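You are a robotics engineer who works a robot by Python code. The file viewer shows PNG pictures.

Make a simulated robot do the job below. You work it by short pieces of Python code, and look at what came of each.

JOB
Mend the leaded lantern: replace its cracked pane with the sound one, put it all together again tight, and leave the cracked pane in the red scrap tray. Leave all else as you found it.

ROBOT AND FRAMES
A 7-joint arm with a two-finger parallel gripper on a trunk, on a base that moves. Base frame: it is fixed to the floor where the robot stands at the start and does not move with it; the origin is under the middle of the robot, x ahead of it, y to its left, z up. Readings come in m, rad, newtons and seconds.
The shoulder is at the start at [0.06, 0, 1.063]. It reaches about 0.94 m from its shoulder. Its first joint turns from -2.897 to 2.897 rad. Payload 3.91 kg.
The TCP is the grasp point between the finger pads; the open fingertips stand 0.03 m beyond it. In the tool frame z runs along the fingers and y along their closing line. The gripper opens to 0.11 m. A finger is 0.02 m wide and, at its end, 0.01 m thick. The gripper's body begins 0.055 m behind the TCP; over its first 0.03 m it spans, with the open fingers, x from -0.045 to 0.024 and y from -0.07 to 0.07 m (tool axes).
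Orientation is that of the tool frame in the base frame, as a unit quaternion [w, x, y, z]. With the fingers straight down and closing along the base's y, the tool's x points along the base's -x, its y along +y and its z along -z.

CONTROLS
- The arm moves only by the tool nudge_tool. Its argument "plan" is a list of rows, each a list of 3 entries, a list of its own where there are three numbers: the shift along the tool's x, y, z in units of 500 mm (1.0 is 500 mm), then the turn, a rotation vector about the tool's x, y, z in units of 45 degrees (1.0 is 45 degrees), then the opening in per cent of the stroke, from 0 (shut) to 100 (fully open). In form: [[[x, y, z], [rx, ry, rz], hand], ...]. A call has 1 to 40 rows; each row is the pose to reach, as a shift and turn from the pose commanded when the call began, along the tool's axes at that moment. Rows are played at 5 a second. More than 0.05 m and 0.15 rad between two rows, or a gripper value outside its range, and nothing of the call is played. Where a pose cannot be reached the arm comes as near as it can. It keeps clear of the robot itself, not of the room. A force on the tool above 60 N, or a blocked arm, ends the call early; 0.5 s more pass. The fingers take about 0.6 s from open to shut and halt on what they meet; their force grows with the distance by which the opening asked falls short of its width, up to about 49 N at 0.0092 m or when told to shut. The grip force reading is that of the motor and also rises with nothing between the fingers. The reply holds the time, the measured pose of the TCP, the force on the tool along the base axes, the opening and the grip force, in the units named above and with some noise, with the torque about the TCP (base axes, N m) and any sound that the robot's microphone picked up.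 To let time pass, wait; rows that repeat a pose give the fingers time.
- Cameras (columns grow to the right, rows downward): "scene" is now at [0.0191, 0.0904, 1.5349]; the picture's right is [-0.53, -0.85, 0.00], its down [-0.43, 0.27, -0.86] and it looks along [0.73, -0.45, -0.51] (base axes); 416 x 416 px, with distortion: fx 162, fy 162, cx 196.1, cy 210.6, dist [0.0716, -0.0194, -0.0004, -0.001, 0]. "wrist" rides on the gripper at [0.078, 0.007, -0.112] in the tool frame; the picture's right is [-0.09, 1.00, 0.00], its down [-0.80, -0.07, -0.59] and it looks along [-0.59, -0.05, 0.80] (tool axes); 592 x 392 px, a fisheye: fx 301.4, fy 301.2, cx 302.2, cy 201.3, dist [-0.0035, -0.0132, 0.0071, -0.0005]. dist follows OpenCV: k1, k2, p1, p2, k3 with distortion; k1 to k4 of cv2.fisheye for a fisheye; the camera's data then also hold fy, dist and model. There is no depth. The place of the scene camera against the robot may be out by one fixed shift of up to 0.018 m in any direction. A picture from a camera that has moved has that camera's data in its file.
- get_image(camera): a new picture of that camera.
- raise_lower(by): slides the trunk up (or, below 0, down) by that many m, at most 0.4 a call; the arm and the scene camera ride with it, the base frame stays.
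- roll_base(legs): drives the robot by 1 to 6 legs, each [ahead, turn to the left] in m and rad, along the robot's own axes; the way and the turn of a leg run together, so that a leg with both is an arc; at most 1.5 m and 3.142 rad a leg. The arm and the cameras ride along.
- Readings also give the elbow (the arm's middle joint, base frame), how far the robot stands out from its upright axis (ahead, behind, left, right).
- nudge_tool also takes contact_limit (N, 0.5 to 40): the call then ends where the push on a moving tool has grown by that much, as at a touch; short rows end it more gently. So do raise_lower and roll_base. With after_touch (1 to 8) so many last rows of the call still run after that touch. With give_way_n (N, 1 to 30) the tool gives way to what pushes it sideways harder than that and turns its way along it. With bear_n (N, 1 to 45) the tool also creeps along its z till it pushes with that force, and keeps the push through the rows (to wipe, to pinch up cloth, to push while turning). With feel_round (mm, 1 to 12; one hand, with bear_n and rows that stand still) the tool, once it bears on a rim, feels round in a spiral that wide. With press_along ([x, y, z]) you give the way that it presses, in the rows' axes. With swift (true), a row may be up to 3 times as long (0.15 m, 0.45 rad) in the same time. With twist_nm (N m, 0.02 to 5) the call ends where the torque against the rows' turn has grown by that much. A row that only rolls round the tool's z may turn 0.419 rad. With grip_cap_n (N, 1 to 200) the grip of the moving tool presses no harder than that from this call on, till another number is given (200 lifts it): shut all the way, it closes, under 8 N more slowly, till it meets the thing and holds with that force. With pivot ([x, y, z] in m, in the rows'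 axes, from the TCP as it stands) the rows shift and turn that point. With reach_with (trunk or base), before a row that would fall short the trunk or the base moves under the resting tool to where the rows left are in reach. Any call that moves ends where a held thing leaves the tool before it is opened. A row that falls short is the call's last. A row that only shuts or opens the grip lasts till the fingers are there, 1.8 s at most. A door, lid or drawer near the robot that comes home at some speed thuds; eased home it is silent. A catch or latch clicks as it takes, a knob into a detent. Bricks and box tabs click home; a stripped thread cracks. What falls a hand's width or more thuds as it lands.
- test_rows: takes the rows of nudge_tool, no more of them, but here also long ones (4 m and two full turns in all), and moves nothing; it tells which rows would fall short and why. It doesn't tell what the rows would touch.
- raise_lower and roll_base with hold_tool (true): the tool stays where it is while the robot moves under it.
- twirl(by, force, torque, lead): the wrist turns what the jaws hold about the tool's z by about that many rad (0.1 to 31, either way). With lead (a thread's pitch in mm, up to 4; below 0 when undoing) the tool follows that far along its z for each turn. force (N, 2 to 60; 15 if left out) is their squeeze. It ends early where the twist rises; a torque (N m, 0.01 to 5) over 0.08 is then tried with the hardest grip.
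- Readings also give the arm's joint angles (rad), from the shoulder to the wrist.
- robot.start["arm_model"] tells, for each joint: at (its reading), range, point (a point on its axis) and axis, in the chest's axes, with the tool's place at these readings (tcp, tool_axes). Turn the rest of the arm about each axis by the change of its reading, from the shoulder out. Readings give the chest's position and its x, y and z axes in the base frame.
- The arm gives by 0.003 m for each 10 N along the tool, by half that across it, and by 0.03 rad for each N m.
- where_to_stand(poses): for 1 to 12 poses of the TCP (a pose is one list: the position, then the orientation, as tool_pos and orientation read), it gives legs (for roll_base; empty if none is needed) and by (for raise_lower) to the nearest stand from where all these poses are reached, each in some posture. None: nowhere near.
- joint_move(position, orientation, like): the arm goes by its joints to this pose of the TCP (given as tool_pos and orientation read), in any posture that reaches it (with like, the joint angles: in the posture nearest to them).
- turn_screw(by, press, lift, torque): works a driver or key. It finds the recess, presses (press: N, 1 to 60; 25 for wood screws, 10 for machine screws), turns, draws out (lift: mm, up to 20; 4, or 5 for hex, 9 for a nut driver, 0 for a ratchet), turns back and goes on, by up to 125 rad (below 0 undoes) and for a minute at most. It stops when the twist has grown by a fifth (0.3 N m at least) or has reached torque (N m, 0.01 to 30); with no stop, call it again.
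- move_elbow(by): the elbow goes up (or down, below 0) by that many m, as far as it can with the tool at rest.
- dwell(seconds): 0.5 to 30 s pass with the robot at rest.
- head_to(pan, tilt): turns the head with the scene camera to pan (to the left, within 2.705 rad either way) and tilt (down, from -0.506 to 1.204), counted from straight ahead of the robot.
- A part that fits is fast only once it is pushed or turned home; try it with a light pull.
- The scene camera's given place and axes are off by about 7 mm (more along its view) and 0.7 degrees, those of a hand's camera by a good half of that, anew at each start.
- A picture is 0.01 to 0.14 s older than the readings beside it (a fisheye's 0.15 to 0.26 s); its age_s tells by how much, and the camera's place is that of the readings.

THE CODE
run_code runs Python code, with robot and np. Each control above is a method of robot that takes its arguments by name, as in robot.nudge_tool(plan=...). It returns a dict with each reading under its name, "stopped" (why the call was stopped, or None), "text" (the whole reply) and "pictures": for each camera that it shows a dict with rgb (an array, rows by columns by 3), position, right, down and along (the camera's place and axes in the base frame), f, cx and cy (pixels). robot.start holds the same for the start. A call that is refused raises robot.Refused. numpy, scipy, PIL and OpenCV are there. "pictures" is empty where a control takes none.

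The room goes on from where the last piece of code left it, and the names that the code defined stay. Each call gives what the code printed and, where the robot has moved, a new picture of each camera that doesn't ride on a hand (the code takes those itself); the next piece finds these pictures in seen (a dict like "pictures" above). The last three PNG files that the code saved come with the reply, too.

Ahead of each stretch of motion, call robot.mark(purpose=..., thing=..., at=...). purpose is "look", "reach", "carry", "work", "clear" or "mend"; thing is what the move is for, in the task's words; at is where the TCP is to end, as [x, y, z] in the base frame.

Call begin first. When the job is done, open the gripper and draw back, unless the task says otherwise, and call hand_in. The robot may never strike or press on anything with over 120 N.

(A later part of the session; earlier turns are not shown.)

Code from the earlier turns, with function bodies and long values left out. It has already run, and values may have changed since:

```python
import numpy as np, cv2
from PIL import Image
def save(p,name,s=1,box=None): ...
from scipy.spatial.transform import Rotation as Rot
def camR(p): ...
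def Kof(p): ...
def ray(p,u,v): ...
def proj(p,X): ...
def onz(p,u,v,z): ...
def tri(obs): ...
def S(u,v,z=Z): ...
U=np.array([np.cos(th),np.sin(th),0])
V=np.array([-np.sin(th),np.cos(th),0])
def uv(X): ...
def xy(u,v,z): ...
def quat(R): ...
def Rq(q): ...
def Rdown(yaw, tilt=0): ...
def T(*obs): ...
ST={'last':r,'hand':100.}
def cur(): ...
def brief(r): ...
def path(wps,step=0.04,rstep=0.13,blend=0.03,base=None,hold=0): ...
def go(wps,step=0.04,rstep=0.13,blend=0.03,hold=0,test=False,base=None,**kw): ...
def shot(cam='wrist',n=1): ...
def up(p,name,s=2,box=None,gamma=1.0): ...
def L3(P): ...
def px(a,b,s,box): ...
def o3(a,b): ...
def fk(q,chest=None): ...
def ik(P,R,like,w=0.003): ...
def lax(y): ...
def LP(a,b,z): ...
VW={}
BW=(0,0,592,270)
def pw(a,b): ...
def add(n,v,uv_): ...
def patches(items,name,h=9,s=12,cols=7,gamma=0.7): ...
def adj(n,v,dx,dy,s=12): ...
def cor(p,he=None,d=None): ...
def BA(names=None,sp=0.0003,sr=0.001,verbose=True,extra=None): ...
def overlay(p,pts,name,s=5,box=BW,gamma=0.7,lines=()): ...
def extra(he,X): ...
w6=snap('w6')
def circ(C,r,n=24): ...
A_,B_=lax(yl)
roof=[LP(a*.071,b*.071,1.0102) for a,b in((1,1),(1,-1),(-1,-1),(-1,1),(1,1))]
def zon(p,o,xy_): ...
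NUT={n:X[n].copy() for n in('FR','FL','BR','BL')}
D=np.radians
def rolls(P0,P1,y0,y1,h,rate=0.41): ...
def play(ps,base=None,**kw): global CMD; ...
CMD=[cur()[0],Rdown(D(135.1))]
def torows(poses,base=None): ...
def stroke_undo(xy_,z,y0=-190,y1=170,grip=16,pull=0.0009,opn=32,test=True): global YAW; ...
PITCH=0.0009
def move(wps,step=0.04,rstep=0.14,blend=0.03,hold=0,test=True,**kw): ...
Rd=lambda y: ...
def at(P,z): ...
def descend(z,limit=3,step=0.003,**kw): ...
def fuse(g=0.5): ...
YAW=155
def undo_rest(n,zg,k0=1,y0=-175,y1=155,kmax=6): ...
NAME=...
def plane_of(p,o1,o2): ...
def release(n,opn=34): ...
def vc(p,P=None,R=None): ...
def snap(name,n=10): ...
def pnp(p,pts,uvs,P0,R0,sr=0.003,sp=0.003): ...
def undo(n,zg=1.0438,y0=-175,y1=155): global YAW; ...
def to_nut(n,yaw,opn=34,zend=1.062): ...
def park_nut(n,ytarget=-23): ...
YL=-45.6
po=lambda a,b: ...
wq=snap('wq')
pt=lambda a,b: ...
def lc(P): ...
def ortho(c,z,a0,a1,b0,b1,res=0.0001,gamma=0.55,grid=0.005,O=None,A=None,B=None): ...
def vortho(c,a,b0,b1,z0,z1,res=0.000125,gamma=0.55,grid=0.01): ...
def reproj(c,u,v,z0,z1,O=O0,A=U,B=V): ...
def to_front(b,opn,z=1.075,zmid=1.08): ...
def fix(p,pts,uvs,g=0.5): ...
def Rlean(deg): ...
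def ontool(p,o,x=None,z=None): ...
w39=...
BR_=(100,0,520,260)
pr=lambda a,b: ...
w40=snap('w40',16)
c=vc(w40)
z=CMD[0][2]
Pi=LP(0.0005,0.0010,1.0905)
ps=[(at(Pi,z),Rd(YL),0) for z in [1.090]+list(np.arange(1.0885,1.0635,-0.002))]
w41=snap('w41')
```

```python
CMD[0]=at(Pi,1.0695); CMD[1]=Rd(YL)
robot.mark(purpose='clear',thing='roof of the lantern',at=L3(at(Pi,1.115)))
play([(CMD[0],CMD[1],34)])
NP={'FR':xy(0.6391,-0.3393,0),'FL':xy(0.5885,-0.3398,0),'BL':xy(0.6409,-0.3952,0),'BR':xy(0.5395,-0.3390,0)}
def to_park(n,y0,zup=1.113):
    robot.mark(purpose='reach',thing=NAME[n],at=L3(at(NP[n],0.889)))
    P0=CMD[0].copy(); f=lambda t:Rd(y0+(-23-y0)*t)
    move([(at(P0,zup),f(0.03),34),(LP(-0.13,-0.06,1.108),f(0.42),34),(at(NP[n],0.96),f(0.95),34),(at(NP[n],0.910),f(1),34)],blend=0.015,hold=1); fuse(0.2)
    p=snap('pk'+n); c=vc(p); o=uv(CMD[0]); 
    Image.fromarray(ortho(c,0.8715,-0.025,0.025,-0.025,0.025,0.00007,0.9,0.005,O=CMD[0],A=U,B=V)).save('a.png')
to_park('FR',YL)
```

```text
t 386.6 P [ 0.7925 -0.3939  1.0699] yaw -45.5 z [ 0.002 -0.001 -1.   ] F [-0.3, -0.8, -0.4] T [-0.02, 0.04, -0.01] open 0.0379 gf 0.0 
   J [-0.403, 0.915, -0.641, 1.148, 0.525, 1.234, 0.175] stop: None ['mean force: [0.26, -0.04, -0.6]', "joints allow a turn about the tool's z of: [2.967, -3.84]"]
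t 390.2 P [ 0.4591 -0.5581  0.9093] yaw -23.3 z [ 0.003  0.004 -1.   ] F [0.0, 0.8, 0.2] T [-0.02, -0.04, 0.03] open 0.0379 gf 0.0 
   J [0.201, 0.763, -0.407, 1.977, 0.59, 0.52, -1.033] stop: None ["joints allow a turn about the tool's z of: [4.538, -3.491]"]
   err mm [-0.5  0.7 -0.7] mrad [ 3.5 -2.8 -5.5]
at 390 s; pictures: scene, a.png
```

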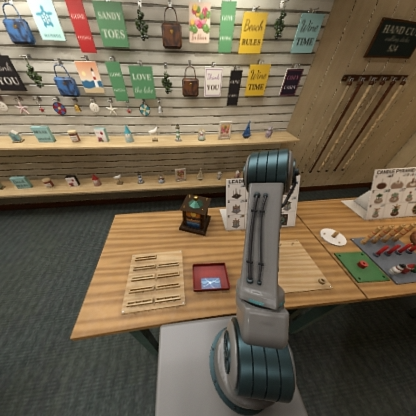

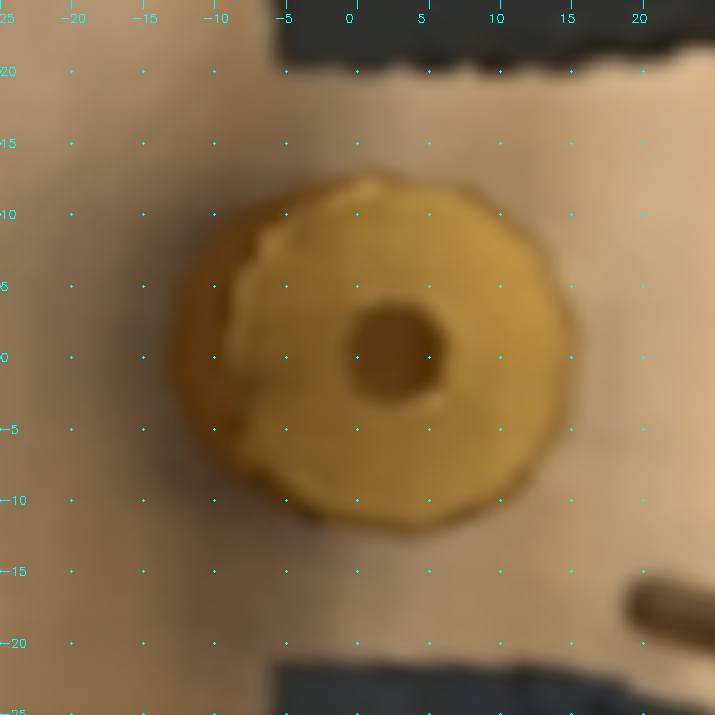

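```python
def hole(c,z,O,A,B,rng=0.006,rh=0.0034):
    res=0.0002; im=ortho(c,z,-0.016,0.016,-0.016,0.016,res,1.0,1.0,O=O,A=A,B=B).astype(np.float32)
    g=im[...,0]+im[...,1]; n=int(0.006/res); yy,xx=np.mgrid[-n:n+1,-n:n+1]*res; rr=np.hypot(xx,yy)
    k=((rr>rh+0.0004)&(rr<0.0058)).astype(np.float32); k/=k.sum(); k2=(rr<rh-0.0002).astype(np.float32); k-=k2/k2.sum()
    s=cv2.filter2D(g,-1,k); N=s.shape[0]; m=int(rng/res); c0=int(round(0.016/res))
    sub=s[c0-m:c0+m+1,c0-m:c0+m+1]; j,i=np.unravel_index(np.argmax(sub),sub.shape)
    return np.array([(i-m)*res,-(j-m)*res]),float(sub.max())
ZNT=0.8720; ZPK=0.8897
def pick_nut(n):
    p=VW['pk'+n]; o,sc=hole(vc(p),ZNT,p['CP'],U,V); print('hover offset',o*1000,sc)
    Pg=at(p['CP'],ZPK)+0.85*(o[0]*U+o[1]*V)
    play(path([(at(Pg,0.90),Rd(-23),32),(Pg,Rd(-23),31)],step=0.01,base=tuple(CMD),hold=1))
    p=snap('pg'+n); o,sc=hole(vc(p),ZNT,Pg,U,V); print('grip offset',o*1000,sc)
    Pg=Pg+o[0]*U+o[1]*V
    play([(Pg,Rd(-23),16)]*3)
    return Pg
def to_rod(n,y1):
    robot.mark(purpose='carry',thing=NAME[n],at=L3(at(NUT[n],1.048)))
    P0=CMD[0].copy(); f=lambda t:Rd(-23+(y1+23)*t)
    move([(at(P0,0.93),f(0.04),None),(LP(-0.13,-0.06,1.112),f(0.58),None),(at(NUT[n],1.116),f(0.94),None),(at(NUT[n],1.088),f(1),None)],blend=0.015,hold=1); fuse(0.2)
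    p=snap('rod'+n,16); c=vc(p); o,sc=hole(c,CMD[0][2]-(ZPK-ZNT),CMD[0],A_,B_); print('nut in hand (a,b)',o*1000,sc); INH[n]=o
    overlay(c,[NUT[k] for k in NUT],'b.png',2.6,BW,0.7,lines=[roof])
    Image.fromarray(np.hstack([ortho(c,1.0256,-0.016,0.016,-0.016,0.016,0.00005,0.7,0.005,O=NUT[n]),ortho(c,CMD[0][2]-(ZPK-ZNT),-0.016,0.016,-0.016,0.016,0.00005,0.7,0.005,O=CMD[0])])).save('a.png')
    print('CMD-rod',lc(CMD[0])-lc(NUT[n]))
INH={}
pick_nut('FR')
if ST['last']['opening']>0.021: to_rod('FR',155)
```

```text
hover offset [2.6 0.4] 104.5875244140625
t 391.2 P [ 0.4617 -0.5587  0.8895] yaw -22.7 z [ 0.     0.002 -1.   ] F [0.7, -0.9, -0.1] T [-0.01, 0.03, 0.01] open 0.0347 gf 0.0 
   J [0.206, 0.812, -0.396, 1.963, 0.637, 0.494, -1.077] stop: None ["joints allow a turn about the tool's z of: [4.538, -3.491]"]
grip offset [-1.4  0. ] 72.14928436279297
t 392.1 P [ 0.4605 -0.5583  0.8885] yaw -22.7 z [ 0.     0.002 -1.   ] F [0.3, -0.3, -1.0] T [0.0, 0.02, -0.02] open 0.0243 gf 34.2 
   J [0.208, 0.81, -0.394, 1.967, 0.637, 0.49, -1.079] stop: None ['mean force: [-0.07, 0.07, 0.16]', "joints allow a turn about the tool's z of: [4.538, -3.491]"]
t 397.5 P [ 0.7225 -0.3926  1.0877] yaw 154.7 z [-0.003 -0.003 -1.   ] F [0.4, -0.7, -0.8] T [0.02, 0.02, 0.01] open 0.0243 gf 34.1 
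   J [0.091, 0.641, 0.202, 1.466, -0.143, 1.051, -2.969] stop: None ["joints allow a turn about the tool's z of: [6.283, -0.524]"]
   err mm [ 0.8  0.9 -0.3] mrad [-3.5  2.8 -5.1]
nut in hand (a,b) [-6. -6.] 55.458953857421875
CMD-rod [-0.023   0.2327 62.2913]
at 397 s; pictures: scene, b.png, a.png
```

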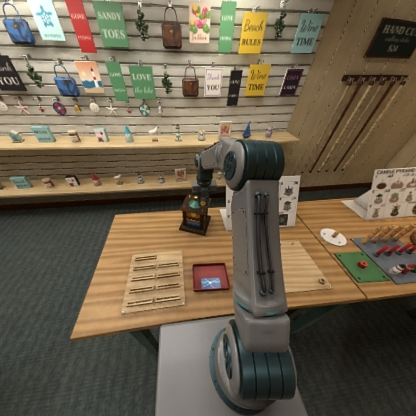

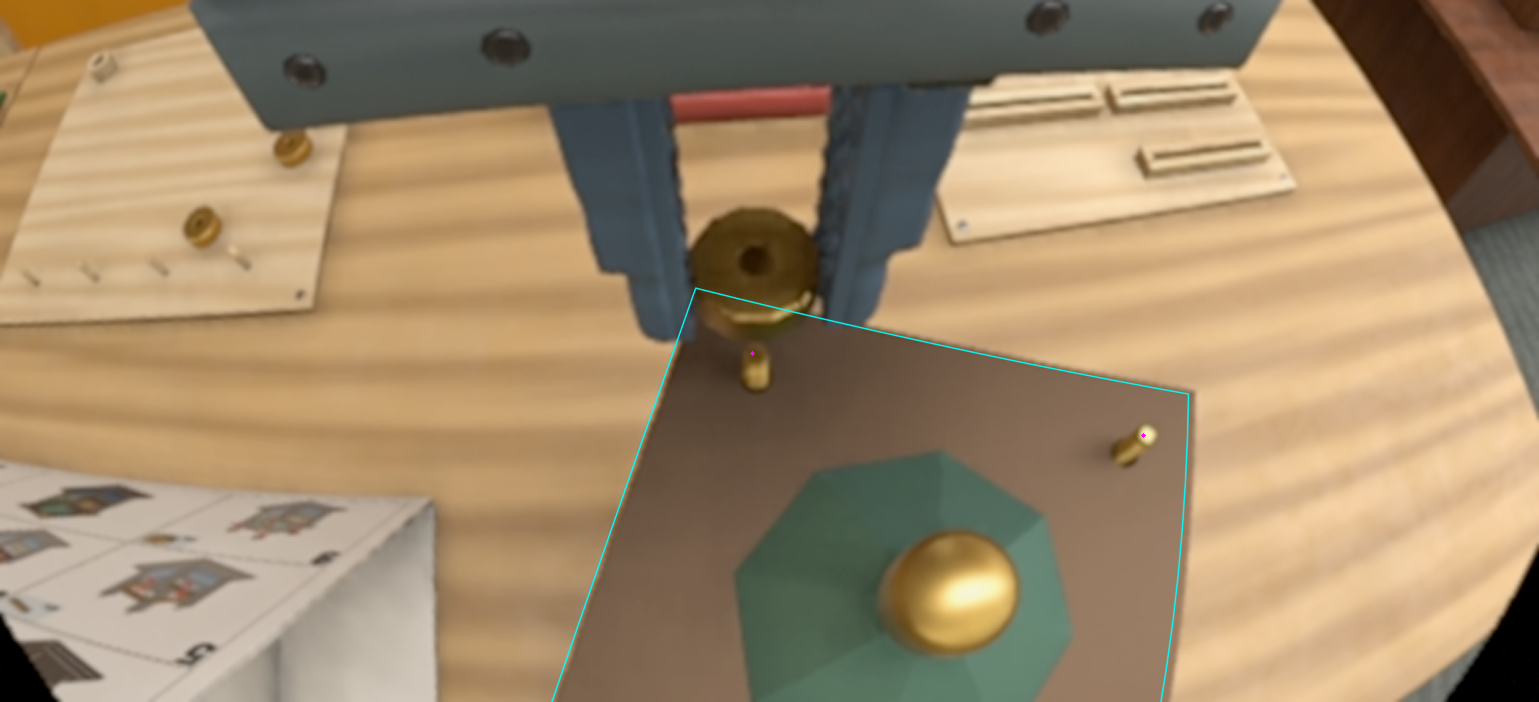

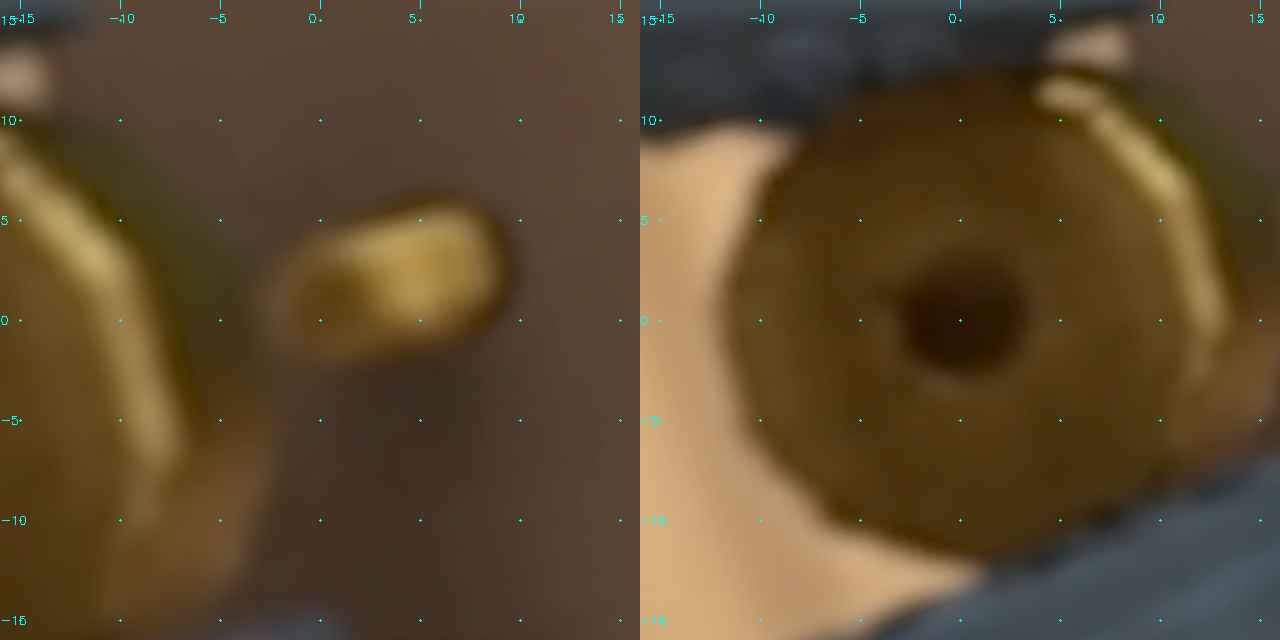

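```python
AX={}
def seat(n,da,db,y):
    AX[n]=NUT[n]+A_*da/1000+B_*db/1000
    move([(at(AX[n],1.064),Rd(y),None)],step=0.012)
    r=descend(1.042,limit=3,step=0.002)
    return r
r=seat('FR',0.3,0.4,155)
p=snap('st'); up(p,'a.png',5,(200,70,420,240),0.6)
```

```text
t 398.7 P [ 0.721  -0.3938  1.0618] yaw 154.7 z [-0.003 -0.003 -1.   ] F [-0.3, 0.5, -0.3] T [-0.02, 0.01, 0.02] open 0.0243 gf 34.1 
   J [0.166, 0.682, 0.314, 1.489, -0.236, 1.009, -2.902] stop: None ["joints allow a turn about the tool's z of: [6.283, -0.524]"]
t 401.3 P [ 0.7209 -0.3937  1.0473] yaw 154.7 z [-0.002 -0.002 -1.   ] F [-0.7, 0.5, -0.1] T [0.05, -0.03, -0.04] open 0.0246 gf 29.6 
   J [0.164, 0.703, 0.312, 1.503, -0.244, 0.976, -2.899] stop: stopped in row 11: the force on the tool changed by as much as was asked; the commanded pose now lies on the row's line, as far along as the tool got ["joints allow a turn about the tool's z of: [6.283, -0.524]", "stopped in row 11: the force on the tool changed by as much as was asked; the commanded pose now lies on the row's line, as far along as the tool got"]
at 401 s; pictures: scene, a.png
```

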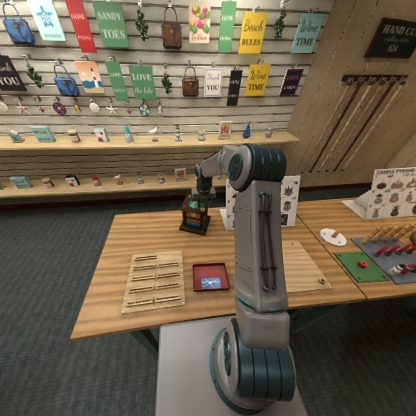

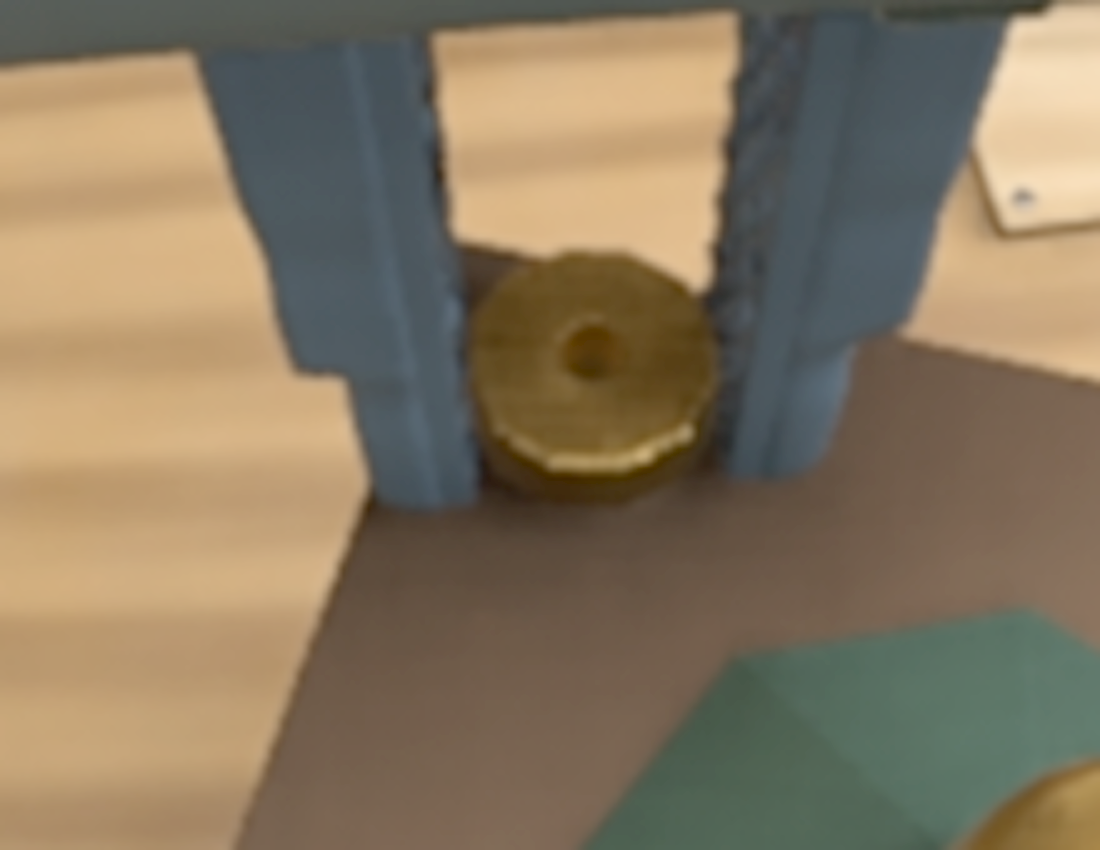

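```python
def curyaw(ref):
    R=cur()[1]; y=np.degrees(np.arctan2(R[1,1],R[0,1]))-90
    return y+360*np.round((ref-y)/360)
def fwd(n,z0,y0,y1,grip=16,rate=0.41,twist=0.1,press=0.0):
    """turn on from y0 to y1; returns reading and the yaw reached"""
    global YAW
    Pa=at(AX[n],z0-press); Pb=Pa-[0,0,PITCH*(y0-y1)/360]
    ps=rolls(Pa,Pb,D(y0),D(y1),grip,rate)
    if len(ps)<39: ps+=[ps[-1]]*2
    t=robot.test_rows(plan=torows(ps,tuple(CMD)))['text']
    if 'every row' not in t: raise RuntimeError(t)
    r=play(ps,twist_nm=twist); YAW=y1
    if r['stopped']:
        import re
        k=int(re.search(r'row (\d+)',r['stopped']).group(1)); nn=int(np.ceil(D(y0-y1)/rate))
        YAW=curyaw(y0+(y1-y0)*min(1,(k-1)/nn))
        CMD[0]=Pa+(Pb-Pa)*(y0-YAW)/(y0-y1); CMD[1]=Rd(YAW)
    return r
def back(n,z,y0,grip=16,opn=32):
    global YAW
    Pa=at(AX[n],z)
    ps=[(CMD[0],CMD[1],opn)]+rolls(CMD[0],Pa,D(YAW),D(y0),opn)+[(Pa,Rd(y0),grip)]*2
    t=robot.test_rows(plan=torows(ps,tuple(CMD)))['text']
    if 'every row' not in t: raise RuntimeError(t)
    r=play(ps); YAW=y0
    return r
robot.mark(purpose='work',thing=NAME['FR'],at=L3(at(NUT['FR'],1.0435)))
zg=1.0475; CMD[0]=at(AX['FR'],zg)
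r=fwd('FR',zg,155,-175,press=0.0007,twist=0.15)
p=snap('st2'); patches([('0',VW['st'],(302,168)),('1',p,(302,168))],'a.png',h=36,s=10,cols=2,gamma=0.6)
```

```text
t 404.8 P [ 0.7228 -0.3928  1.0461] yaw -175.1 z [-0.     0.004 -1.   ] F [-3.2, 0.6, -3.3] T [-0.02, 0.03, 0.06] open 0.0245 gf 29.7 
   J [-0.628, 0.916, -0.983, 1.501, 0.805, 1.166, 2.143] stop: None ['mean force: [-3.97, 0.73, -2.85]', "joints allow a turn about the tool's z of: [1.047, -6.283]"]
at 405 s; pictures: scene, a.png
```

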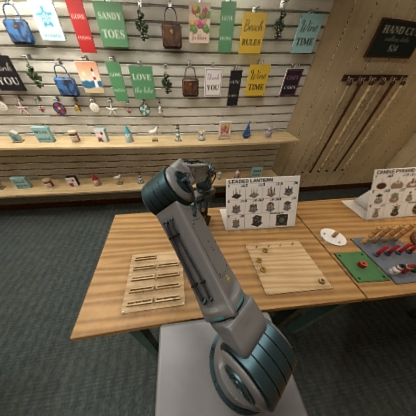

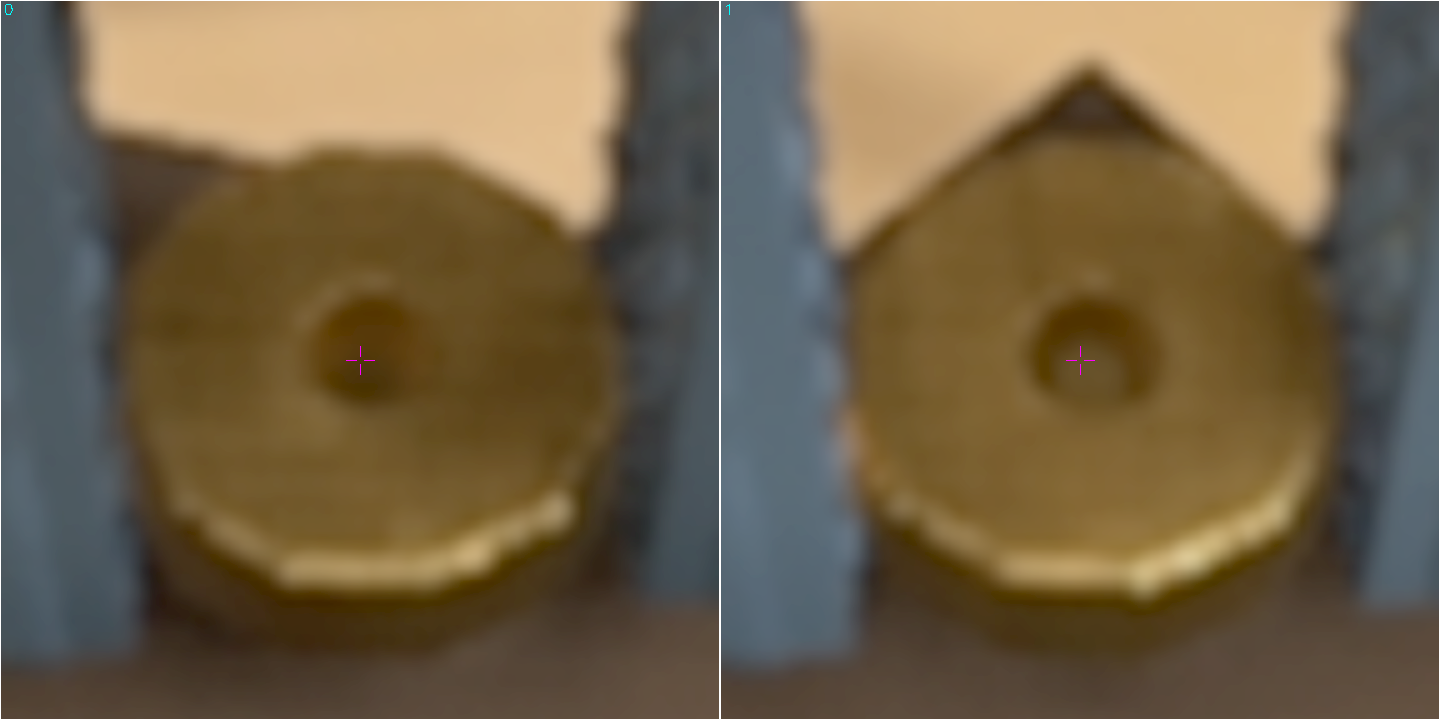

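```python
AX['FR']=AX['FR']+[-0.0005,0.0001,0]
def run_down(n,zg,y0=155,y1=-175,k0=1,kmax=6):
    for k in range(k0,kmax):
        z=max(zg-0.0003-k*PITCH*(y0-y1)/360,1.0438)
        r=back(n,z,y0,grip=16 if k<3 else 0)
        r=fwd(n,z,y0,y1,grip=16 if k<3 else 0,rate=0.41 if k<3 else 0.2,twist=0.1)
        if r['stopped']: print('stopped in stroke',k+1,'at yaw',YAW,'turns',(k*(y0-y1)+y0-YAW)/360); return r
        F=np.array(r.get('mean force',r['ft_force']))
        if np.hypot(*F[:2])>7: print('side force'); return r
        AX[n]=AX[n]+np.r_[F[:2],0]*0.0001
    return r
r=run_down('FR',zg)
p=snap('st3'); patches([('orig',w6,(302,168)),('now',p,(302,168))],'a.png',h=36,s=10,cols=2,gamma=0.6)
```

```text
t 409.8 P [ 0.7206 -0.3924  1.0467] yaw 155.2 z [-0.001 -0.004 -1.   ] F [0.0, 1.1, -0.1] T [0.0, 0.0, 0.01] open 0.0231 gf 28.2 
   J [0.168, 0.7, 0.319, 1.506, -0.251, 0.974, -2.897] stop: None ['mean force: [0.38, 0.46, 0.07]', "joints allow a turn about the tool's z of: [6.283, -0.524]"]
t 413.3 P [ 0.722  -0.3935  1.0465] yaw -175.1 z [ 0.002 -0.002 -1.   ] F [1.8, -1.6, 0.0] T [0.01, 0.01, 0.02] open 0.0231 gf 28.0 
   J [-0.621, 0.899, -0.96, 1.508, 0.778, 1.145, 2.157] stop: None ['mean force: [1.91, -2.59, -0.09]', "joints allow a turn about the tool's z of: [1.047, -6.283]"]
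t 417.9 P [ 0.722  -0.3935  1.0464] yaw 155.0 z [ 0.002 -0.    -1.   ] F [-0.3, -0.3, -0.4] T [0.02, -0.06, 0.01] open 0.0246 gf 35.9 
   J [0.199, 0.71, 0.367, 1.506, -0.286, 0.976, -2.871] stop: None ['mean force: [0.13, 0.11, 0.1]', "joints allow a turn about the tool's z of: [6.283, -0.524]"]
t 421.4 P [ 0.7219 -0.3925  1.0454] yaw -175.2 z [ 0.002  0.    -1.   ] F [-1.4, 0.3, 0.8] T [-0.02, 0.0, -0.05] open 0.0245 gf 36.2 
   J [-0.614, 0.897, -0.946, 1.508, 0.773, 1.14, 2.159] stop: None ['mean force: [-1.07, -0.83, 0.26]', "joints allow a turn about the tool's z of: [1.047, -6.283]"]
t 426.0 P [ 0.7219 -0.3926  1.0453] yaw 155.4 z [ 0.003 -0.003 -1.   ] F [0.8, 0.0, -0.4] T [0.0, 0.0, 0.0] open 0.0243 gf 49.2 
   J [0.199, 0.71, 0.363, 1.508, -0.284, 0.972, -2.878] stop: None ['mean force: [0.45, 1.09, 0.06]', "joints allow a turn about the tool's z of: [6.283, -0.524]"]
t 432.3 P [ 0.7226 -0.3935  1.0442] yaw -175.2 z [ 0.002  0.002 -1.   ] F [-2.3, 0.5, -0.3] T [-0.02, -0.03, 0.03] open 0.0243 gf 49.1 
   J [-0.613, 0.901, -0.948, 1.506, 0.777, 1.141, 2.161] stop: None ['mean force: [-2.14, 1.64, -0.15]', "joints allow a turn about the tool's z of: [1.047, -6.283]"]
t 436.9 P [ 0.7227 -0.394   1.0447] yaw 154.8 z [ 0.004  0.001 -1.   ] F [0.4, 2.7, 0.7] T [0.0, 0.0, -0.04] open 0.0233 gf 48.9 
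   J [0.194, 0.71, 0.353, 1.508, -0.272, 0.969, -2.882] stop: None ['mean force: [0.58, 1.38, 0.47]', "joints allow a turn about the tool's z of: [6.283, -0.524]"]
t 440.3 P [ 0.7212 -0.3933  1.0437] yaw 36.2 z [ 0.001 -0.002 -1.   ] F [-1.1, -1.0, 0.5] T [-0.04, -0.01, -0.05] open 0.0232 gf 48.7 
   J [-0.131, 0.686, -0.134, 1.51, 0.103, 0.951, -1.075] stop: stopped in row 11: the torque grew by the amount asked; the commanded pose is now the measured one ["joints allow a turn about the tool's z of: [4.712, -2.618]", 'stopped in row 11: the torque grew by the amount asked; the commanded pose is now the measured one']
stopped in stroke 5 at yaw 36.218026970335856 turns 3.996616591749067
at 440 s; pictures: scene, a.png
```

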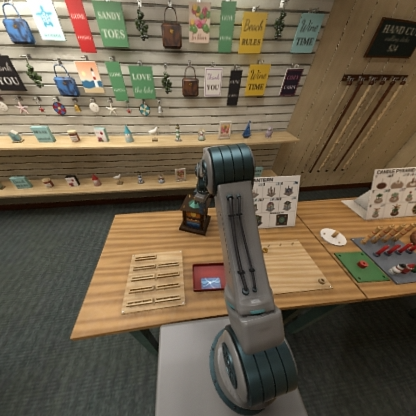

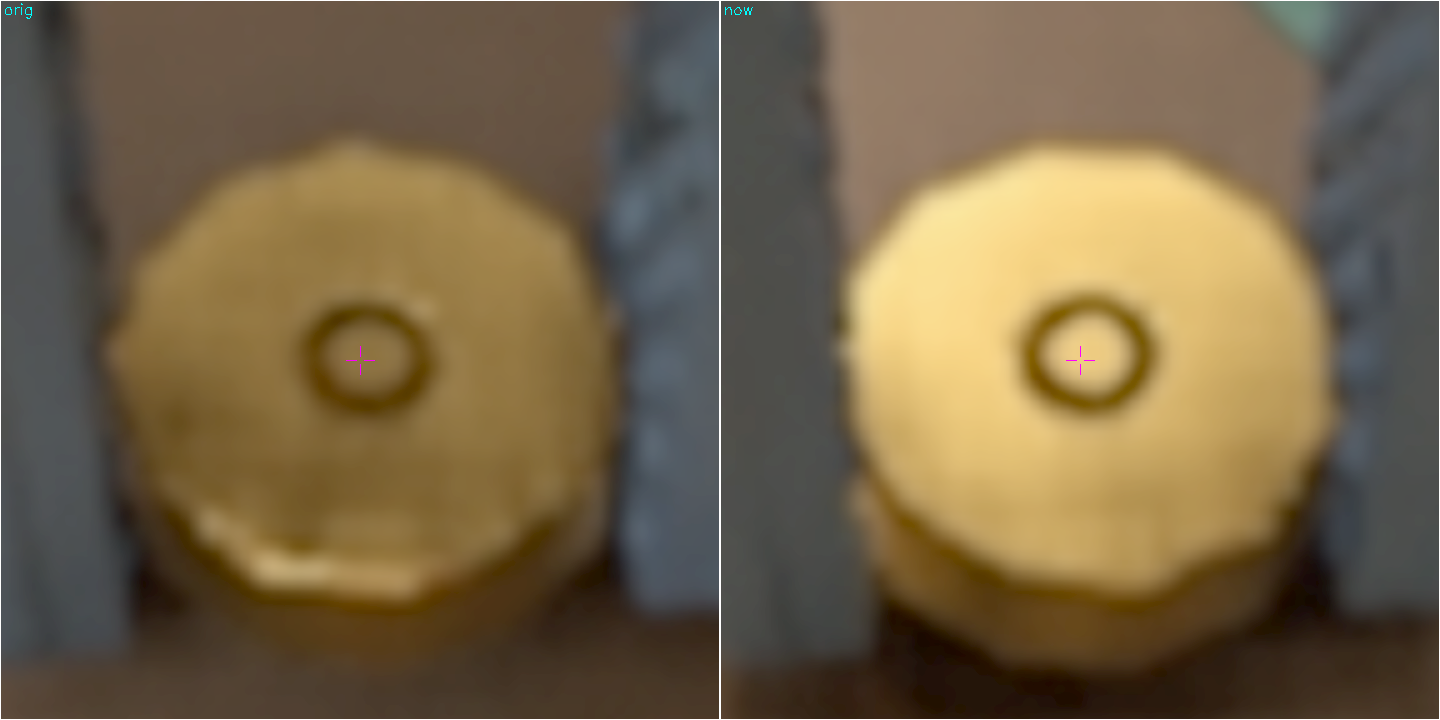

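```python
CMD[0],CMD[1]=cur()
def tighten(n,target=0.2,step=2.0,maxdeg=40):
    global YAW
    P0,R0_=CMD[0].copy(),CMD[1].copy(); log=[]
    for i in range(1,int(maxdeg/step)+1):
        R=R0_@Rot.from_rotvec([0,0,D(step*i)]).as_matrix()
        r=robot.nudge_tool(plan=torows([(P0,R,0)],tuple(CMD))); ST['last']=r; CMD[1]=R
        log.append((round(step*i,1),round(curyaw(YAW)-YAW,1),r['ft_torque'][2],r['ft_force'][2]))
        if 'sound' in r['text'] or 'heard' in r['text']: print(r['text'])
        if r['ft_torque'][2]>=target or r['stopped']: break
    print(log); YAW=YAW-step*i; brief(r)
tighten('FR',maxdeg=20)
```

```text
[(2.0, np.float64(-1.8), 0.1, 0.3), (4.0, np.float64(-3.7), 0.11, 1.3), (6.0, np.float64(-5.5), 0.12, 0.4), (8.0, np.float64(-7.5), 0.1, -0.1), (10.0, np.float64(-9.4), 0.14, 0.6), (12.0, np.float64(-11.5), 0.08, 0.7), (14.0, np.float64(-13.5), 0.12, 0.6), (16.0, np.float64(-15.4), 0.1, -0.1), (18.0, np.float64(-17.5), 0.14, -0.4), (20.0, np.float64(-19.5), 0.13, -0.4)]
t 444.9 P [ 0.7211 -0.3931  1.0436] yaw 16.7 z [ 0.002 -0.002 -1.   ] F [0.9, 0.3, -0.4] T [-0.04, -0.05, 0.13] open 0.0232 gf 49.2 
   J [-0.182, 0.691, -0.209, 1.51, 0.159, 0.956, -0.777] stop: None ["joints allow a turn about the tool's z of: [4.363, -2.967]"]
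at 445 s; pictures: scene
```

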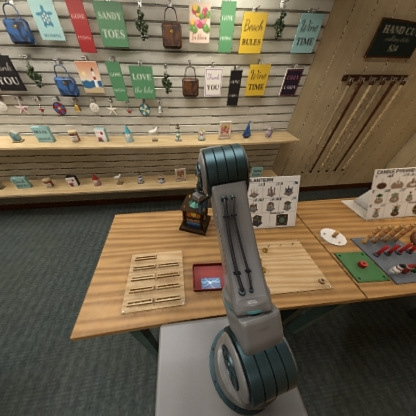

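```python
p=snap('st4'); overlay(vc(p),[NUT[k] for k in NUT],'b.png',2.6,BW,0.7,lines=[roof]); patches([('before',VW['st3'],(302,168)),('now',p,(302,168))],'a.png',h=36,s=10,cols=2,gamma=0.9)
```

```text
at 445 s; pictures: b.png, a.png
```

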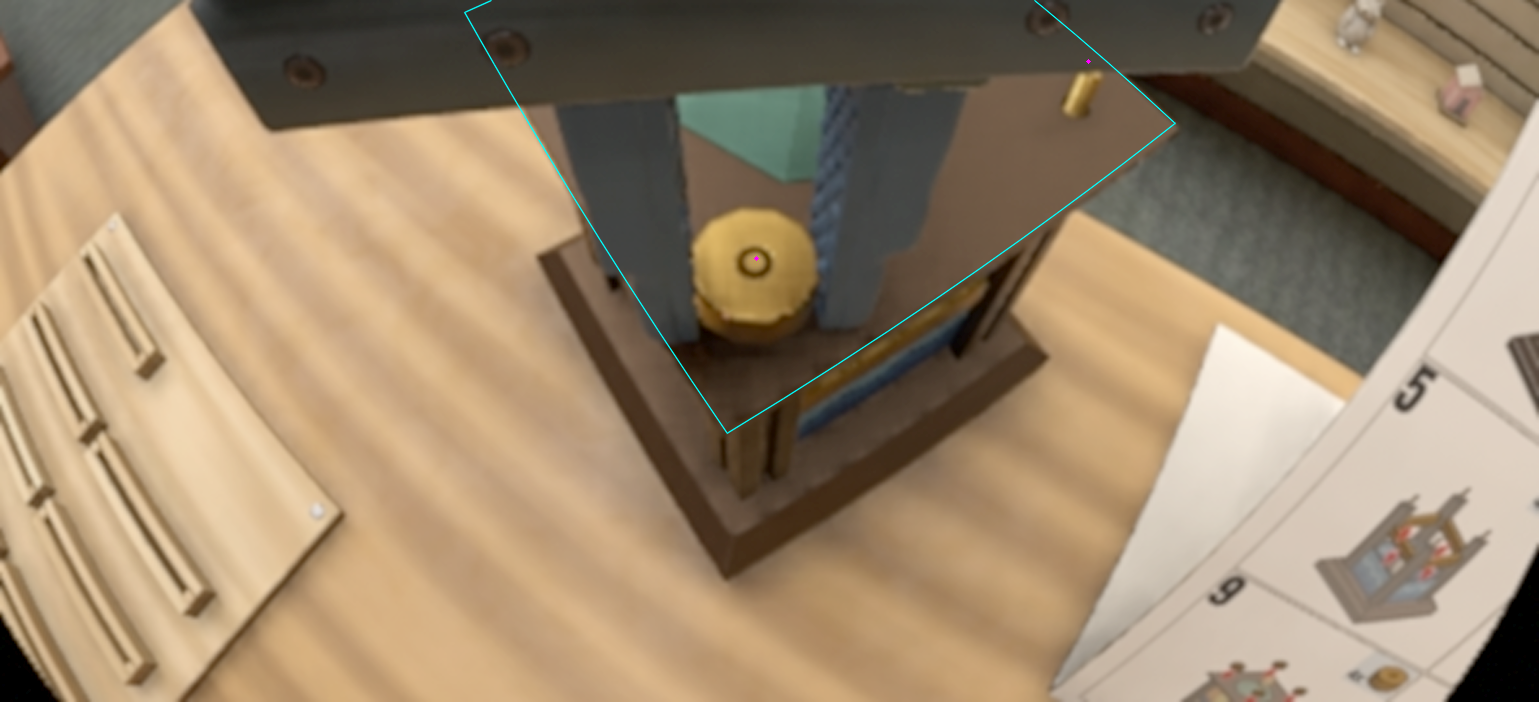

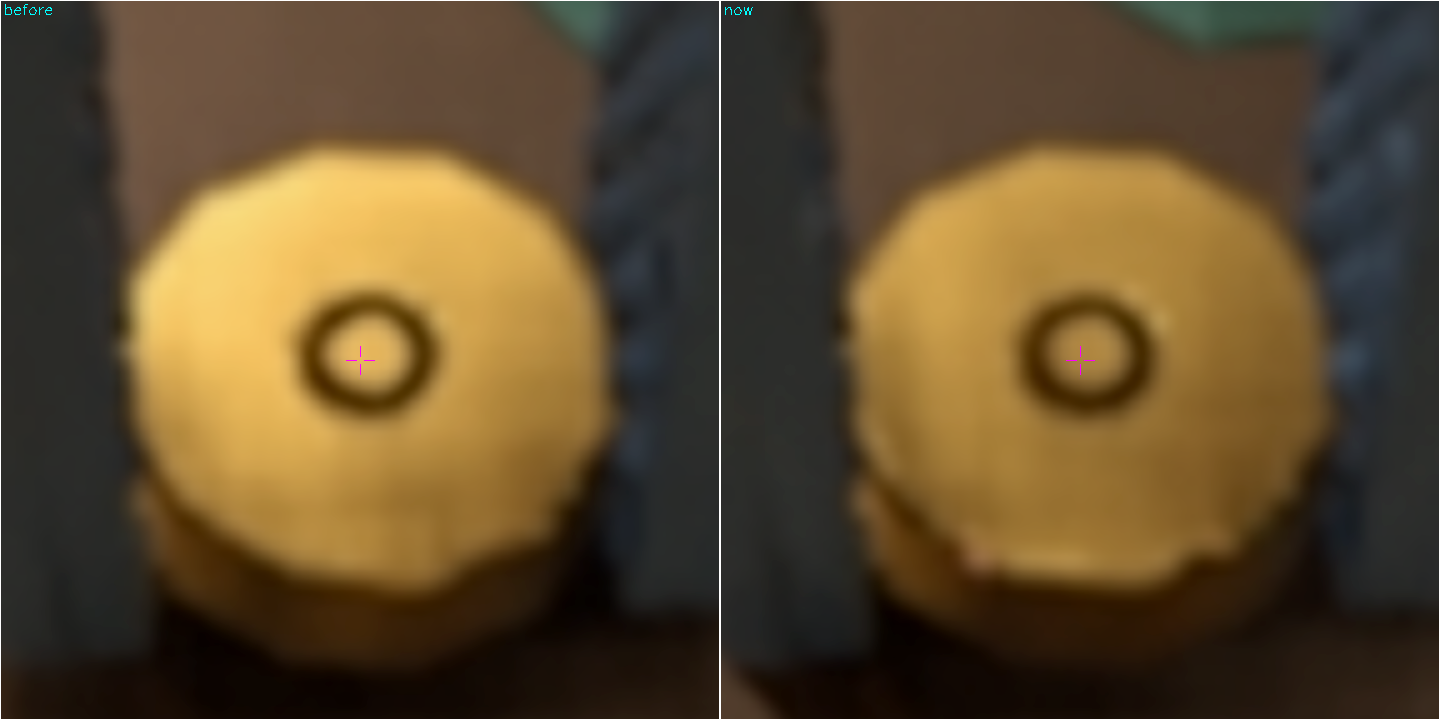

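```python
def tighten(n,target=0.18,step=6.0,maxdeg=60):
    global YAW
    P0,R0_=CMD[0].copy(),CMD[1].copy(); log=[]; y0=YAW; ts=[]
    for i in range(1,int(maxdeg/step)+1):
        R=R0_@Rot.from_rotvec([0,0,D(step*i)]).as_matrix()
        r=robot.nudge_tool(plan=torows([(P0,R,0)],tuple(CMD))); ST['last']=r; CMD[1]=R
        ts.append(r['ft_torque'][2]); log.append((step*i,float(round(curyaw(y0)-y0,1)),ts[-1]))
        if set(r)-set(KEYS): print(r['text'])
        if (len(ts)>1 and np.mean(ts[-2:])>=target) or ts[-1]>=target+0.04 or r['stopped']: break
    print(log); YAW=y0-step*i; brief(r)
KEYS=list(ST['last'])+['mean force']
tighten('FR')
```

```text
[(6.0, -5.5, 0.14), (12.0, -11.6, 0.17), (18.0, -17.4, 0.15), (24.0, -23.6, 0.2), (30.0, -29.4, 0.18)]
t 447.5 P [ 0.7212 -0.3929  1.0436] yaw -13.2 z [-0.004 -0.002 -1.   ] F [-1.8, 1.6, 0.3] T [-0.01, -0.03, 0.18] open 0.0232 gf 49.1 
   J [-0.257, 0.707, -0.323, 1.504, 0.248, 0.972, -0.316] stop: None ["joints allow a turn about the tool's z of: [3.84, -3.491]"]
at 447 s; pictures: scene
```

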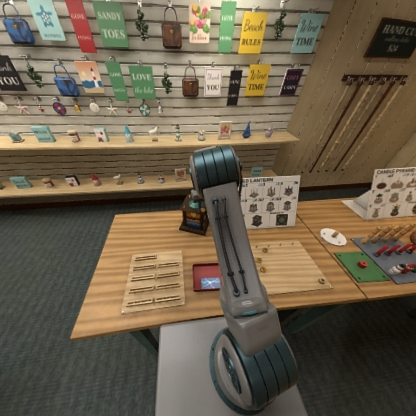

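```python
def leave(n):
    robot.mark(purpose='clear',thing=NAME[n],at=L3(at(NUT[n],1.11)))
    CMD[0]=at(AX[n],CMD[0][2])
    play([(CMD[0],CMD[1],33)])
leave('FR')
to_park('BL',YAW)
pick_nut('BL')
if ST['last']['opening']>0.021: to_rod('BL',145)
```

```text
t 448.0 P [ 0.7216 -0.395   1.044 ] yaw -13.8 z [-0.004 -0.003 -1.   ] F [0.0, -0.2, -0.5] T [0.02, -0.01, -0.01] open 0.0358 gf 0.2 
   J [-0.255, 0.709, -0.326, 1.503, 0.25, 0.976, -0.309] stop: None ['mean force: [-0.96, 0.51, 0.23]', "joints allow a turn about the tool's z of: [3.84, -3.491]"]
t 451.6 P [ 0.439  -0.6108  0.9086] yaw -22.8 z [-0.004 -0.001 -1.   ] F [0.3, 0.0, -0.3] T [0.01, -0.03, 0.02] open 0.0369 gf 0.0 
   J [0.384, 0.791, -0.311, 1.855, 0.412, 0.562, -0.972] stop: None ["joints allow a turn about the tool's z of: [4.538, -3.316]"]
   err mm [-0.8  0.3 -1.4] mrad [-1.2  4.3  2.7]
hover offset [0.6 1.4] 98.84913635253906
t 452.7 P [ 0.4407 -0.6114  0.8905] yaw -22.7 z [-0.    -0.002 -1.   ] F [-0.3, 0.1, 0.1] T [0.01, 0.05, 0.01] open 0.0338 gf 0.1 
   J [0.396, 0.826, -0.286, 1.852, 0.426, 0.522, -0.981] stop: None ["joints allow a turn about the tool's z of: [4.538, -3.316]"]
grip offset [-1.8 -0.6] 52.89337158203125
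t 453.4 P [ 0.4393 -0.6107  0.8895] yaw -22.7 z [ 0.002 -0.002 -1.   ] F [-0.5, 0.4, 0.3] T [-0.01, -0.01, 0.01] open 0.0247 gf 34.7 
   J [0.401, 0.824, -0.284, 1.855, 0.426, 0.52, -0.986] stop: None ['mean force: [-0.13, 0.13, 0.19]', "joints allow a turn about the tool's z of: [4.538, -3.316]"]
t 458.6 P [ 0.8619 -0.395   1.0899] yaw 145.1 z [ 0.002 -0.001 -1.   ] F [-0.1, -0.8, -0.2] T [-0.02, -0.02, 0.04] open 0.0247 gf 34.0 
   J [-0.035, 1.117, 0.29, 0.548, -0.26, 1.496, -2.761] stop: None ["joints allow a turn about the tool's z of: [5.934, -0.175]"]
   err mm [ 0.5 -0.1  1.9] mrad [-0.6 -1.9  1.5]
nut in hand (a,b) [1.  0.4] 51.91252899169922
CMD-rod [ 0.0718  0.0558 62.6238]
at 459 s; pictures: scene, b.png, a.png
```

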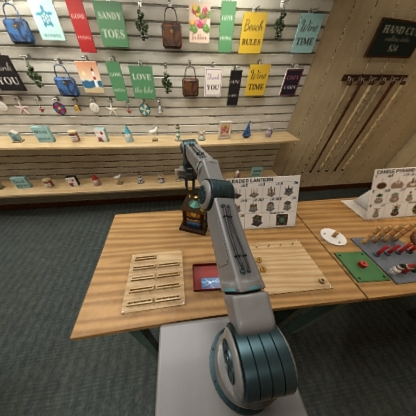

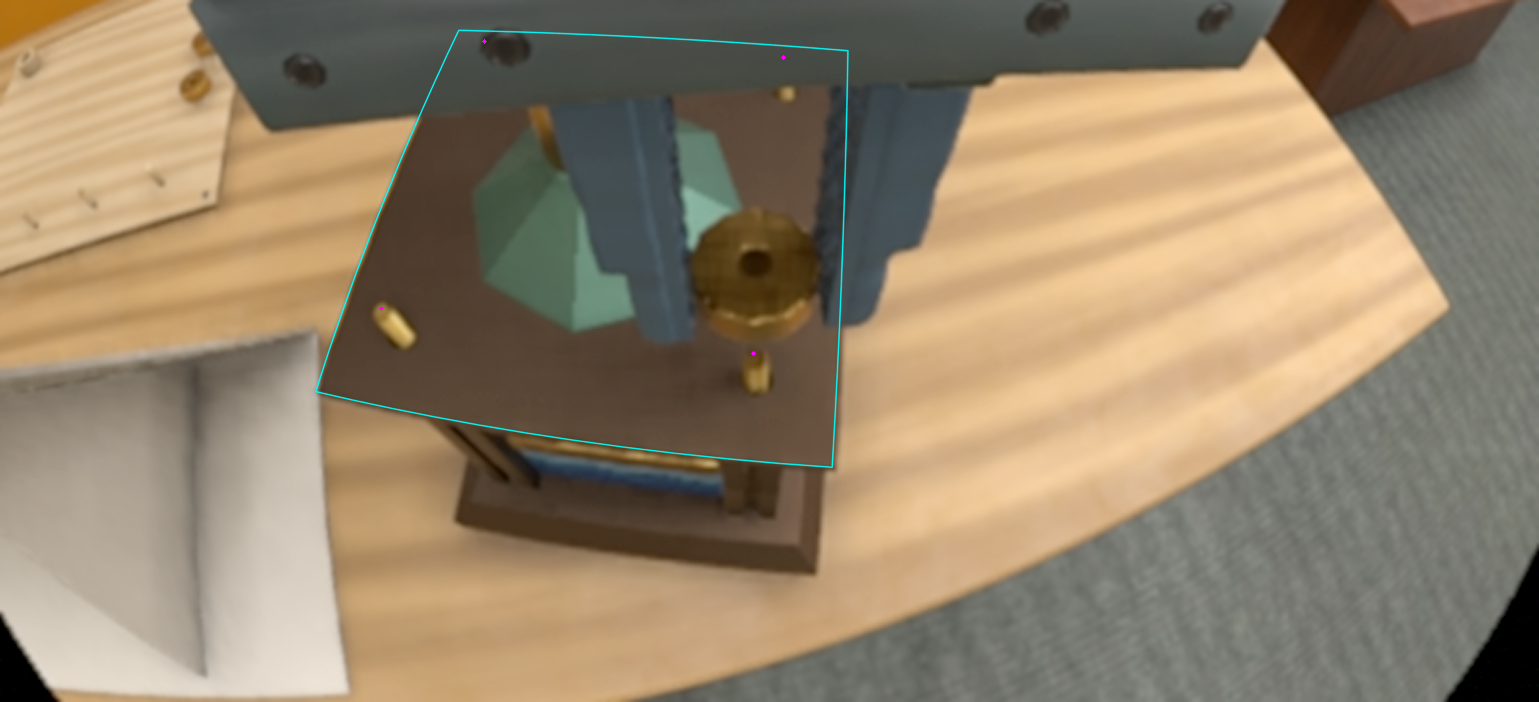

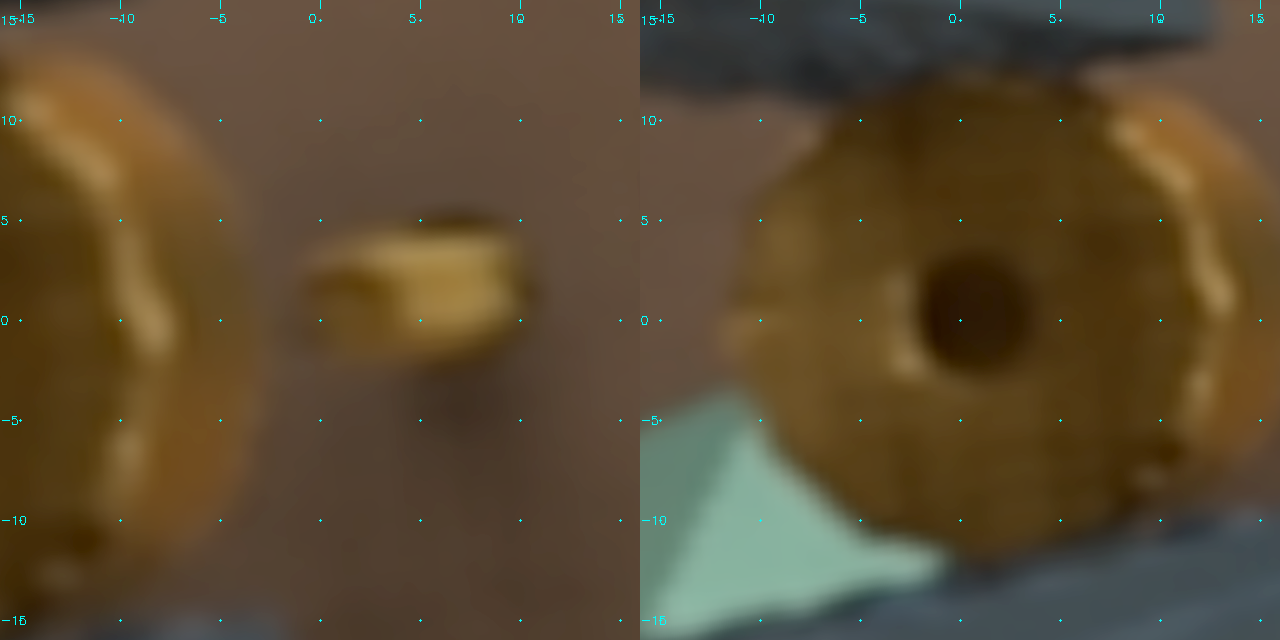

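```python
def run_down(n,zg,y0=155,y1=-175,k0=1,kmax=6):
    for k in range(k0,kmax):
        z=max(zg-0.0003-k*PITCH*(y0-y1)/360,1.0438)
        g=16 if k<4 else 0
        r=back(n,z,y0,grip=g)
        r=fwd(n,z,y0,y1,grip=g,rate=0.41 if k<4 else 0.2,twist=0.18)
        if r['stopped']: print('stopped in stroke',k+1,'at yaw',YAW,'turns',(k*(y0-y1)+y0-YAW)/360); return r
        F=np.array(r.get('mean force',r['ft_force']))
        if np.hypot(*F[:2])>7: print('side force'); return r
        AX[n]=AX[n]+np.r_[F[:2],0]*0.0001
    return r
def screw_on(n,da,db,y0=155,y1=-175):
    r=seat(n,da,db,y0); z=r['tool_pos'][2]
    if not r['stopped'] or not 1.0445<z<1.0505: print('not seated',z); return
    robot.mark(purpose='work',thing=NAME[n],at=L3(at(NUT[n],1.0435)))
    zg=0.5*(z+1.0475); CMD[0]=at(AX[n],zg)
    r=fwd(n,zg,y0,y1,press=0.0005,twist=0.15)
    if r['stopped']: return r
    F=np.array(r['mean force'])
    if np.hypot(*F[:2])>7: print('side force'); return r
    AX[n]=AX[n]+np.r_[F[:2],0]*0.0001
    return run_down(n,zg,y0,y1)
r=screw_on('BL',0.5,0.4,145,-185)
p=snap('stBL'); patches([('FR',VW['st4'],(302,168)),('now',p,(302,168))],'a.png',h=36,s=10,cols=2,gamma=0.7)
```

```text
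t 459.6 P [ 0.8618 -0.3948  1.0656] yaw 145.0 z [ 0. -0. -1.] F [-0.1, -0.7, 0.1] T [0.0, -0.02, -0.02] open 0.0247 gf 34.5 
   J [-0.028, 1.122, 0.288, 0.607, -0.262, 1.431, -2.751] stop: None ["joints allow a turn about the tool's z of: [5.934, -0.349]"]
t 461.5 P [ 0.8627 -0.3937  1.0579] yaw 145.0 z [ 0.004 -0.001 -1.   ] F [1.9, -0.7, -1.0] T [-0.01, -0.05, -0.01] open 0.0247 gf 34.4 
   J [-0.026, 1.124, 0.288, 0.627, -0.264, 1.408, -2.749] stop: stopped in row 7: the force on the tool changed by as much as was asked; the commanded pose now lies on the row's line, as far along as the tool got ["joints allow a turn about the tool's z of: [5.934, -0.349]", "stopped in row 7: the force on the tool changed by as much as was asked; the commanded pose now lies on the row's line, as far along as the tool got"]
not seated 1.0579
at 461 s; pictures: scene, a.png
```

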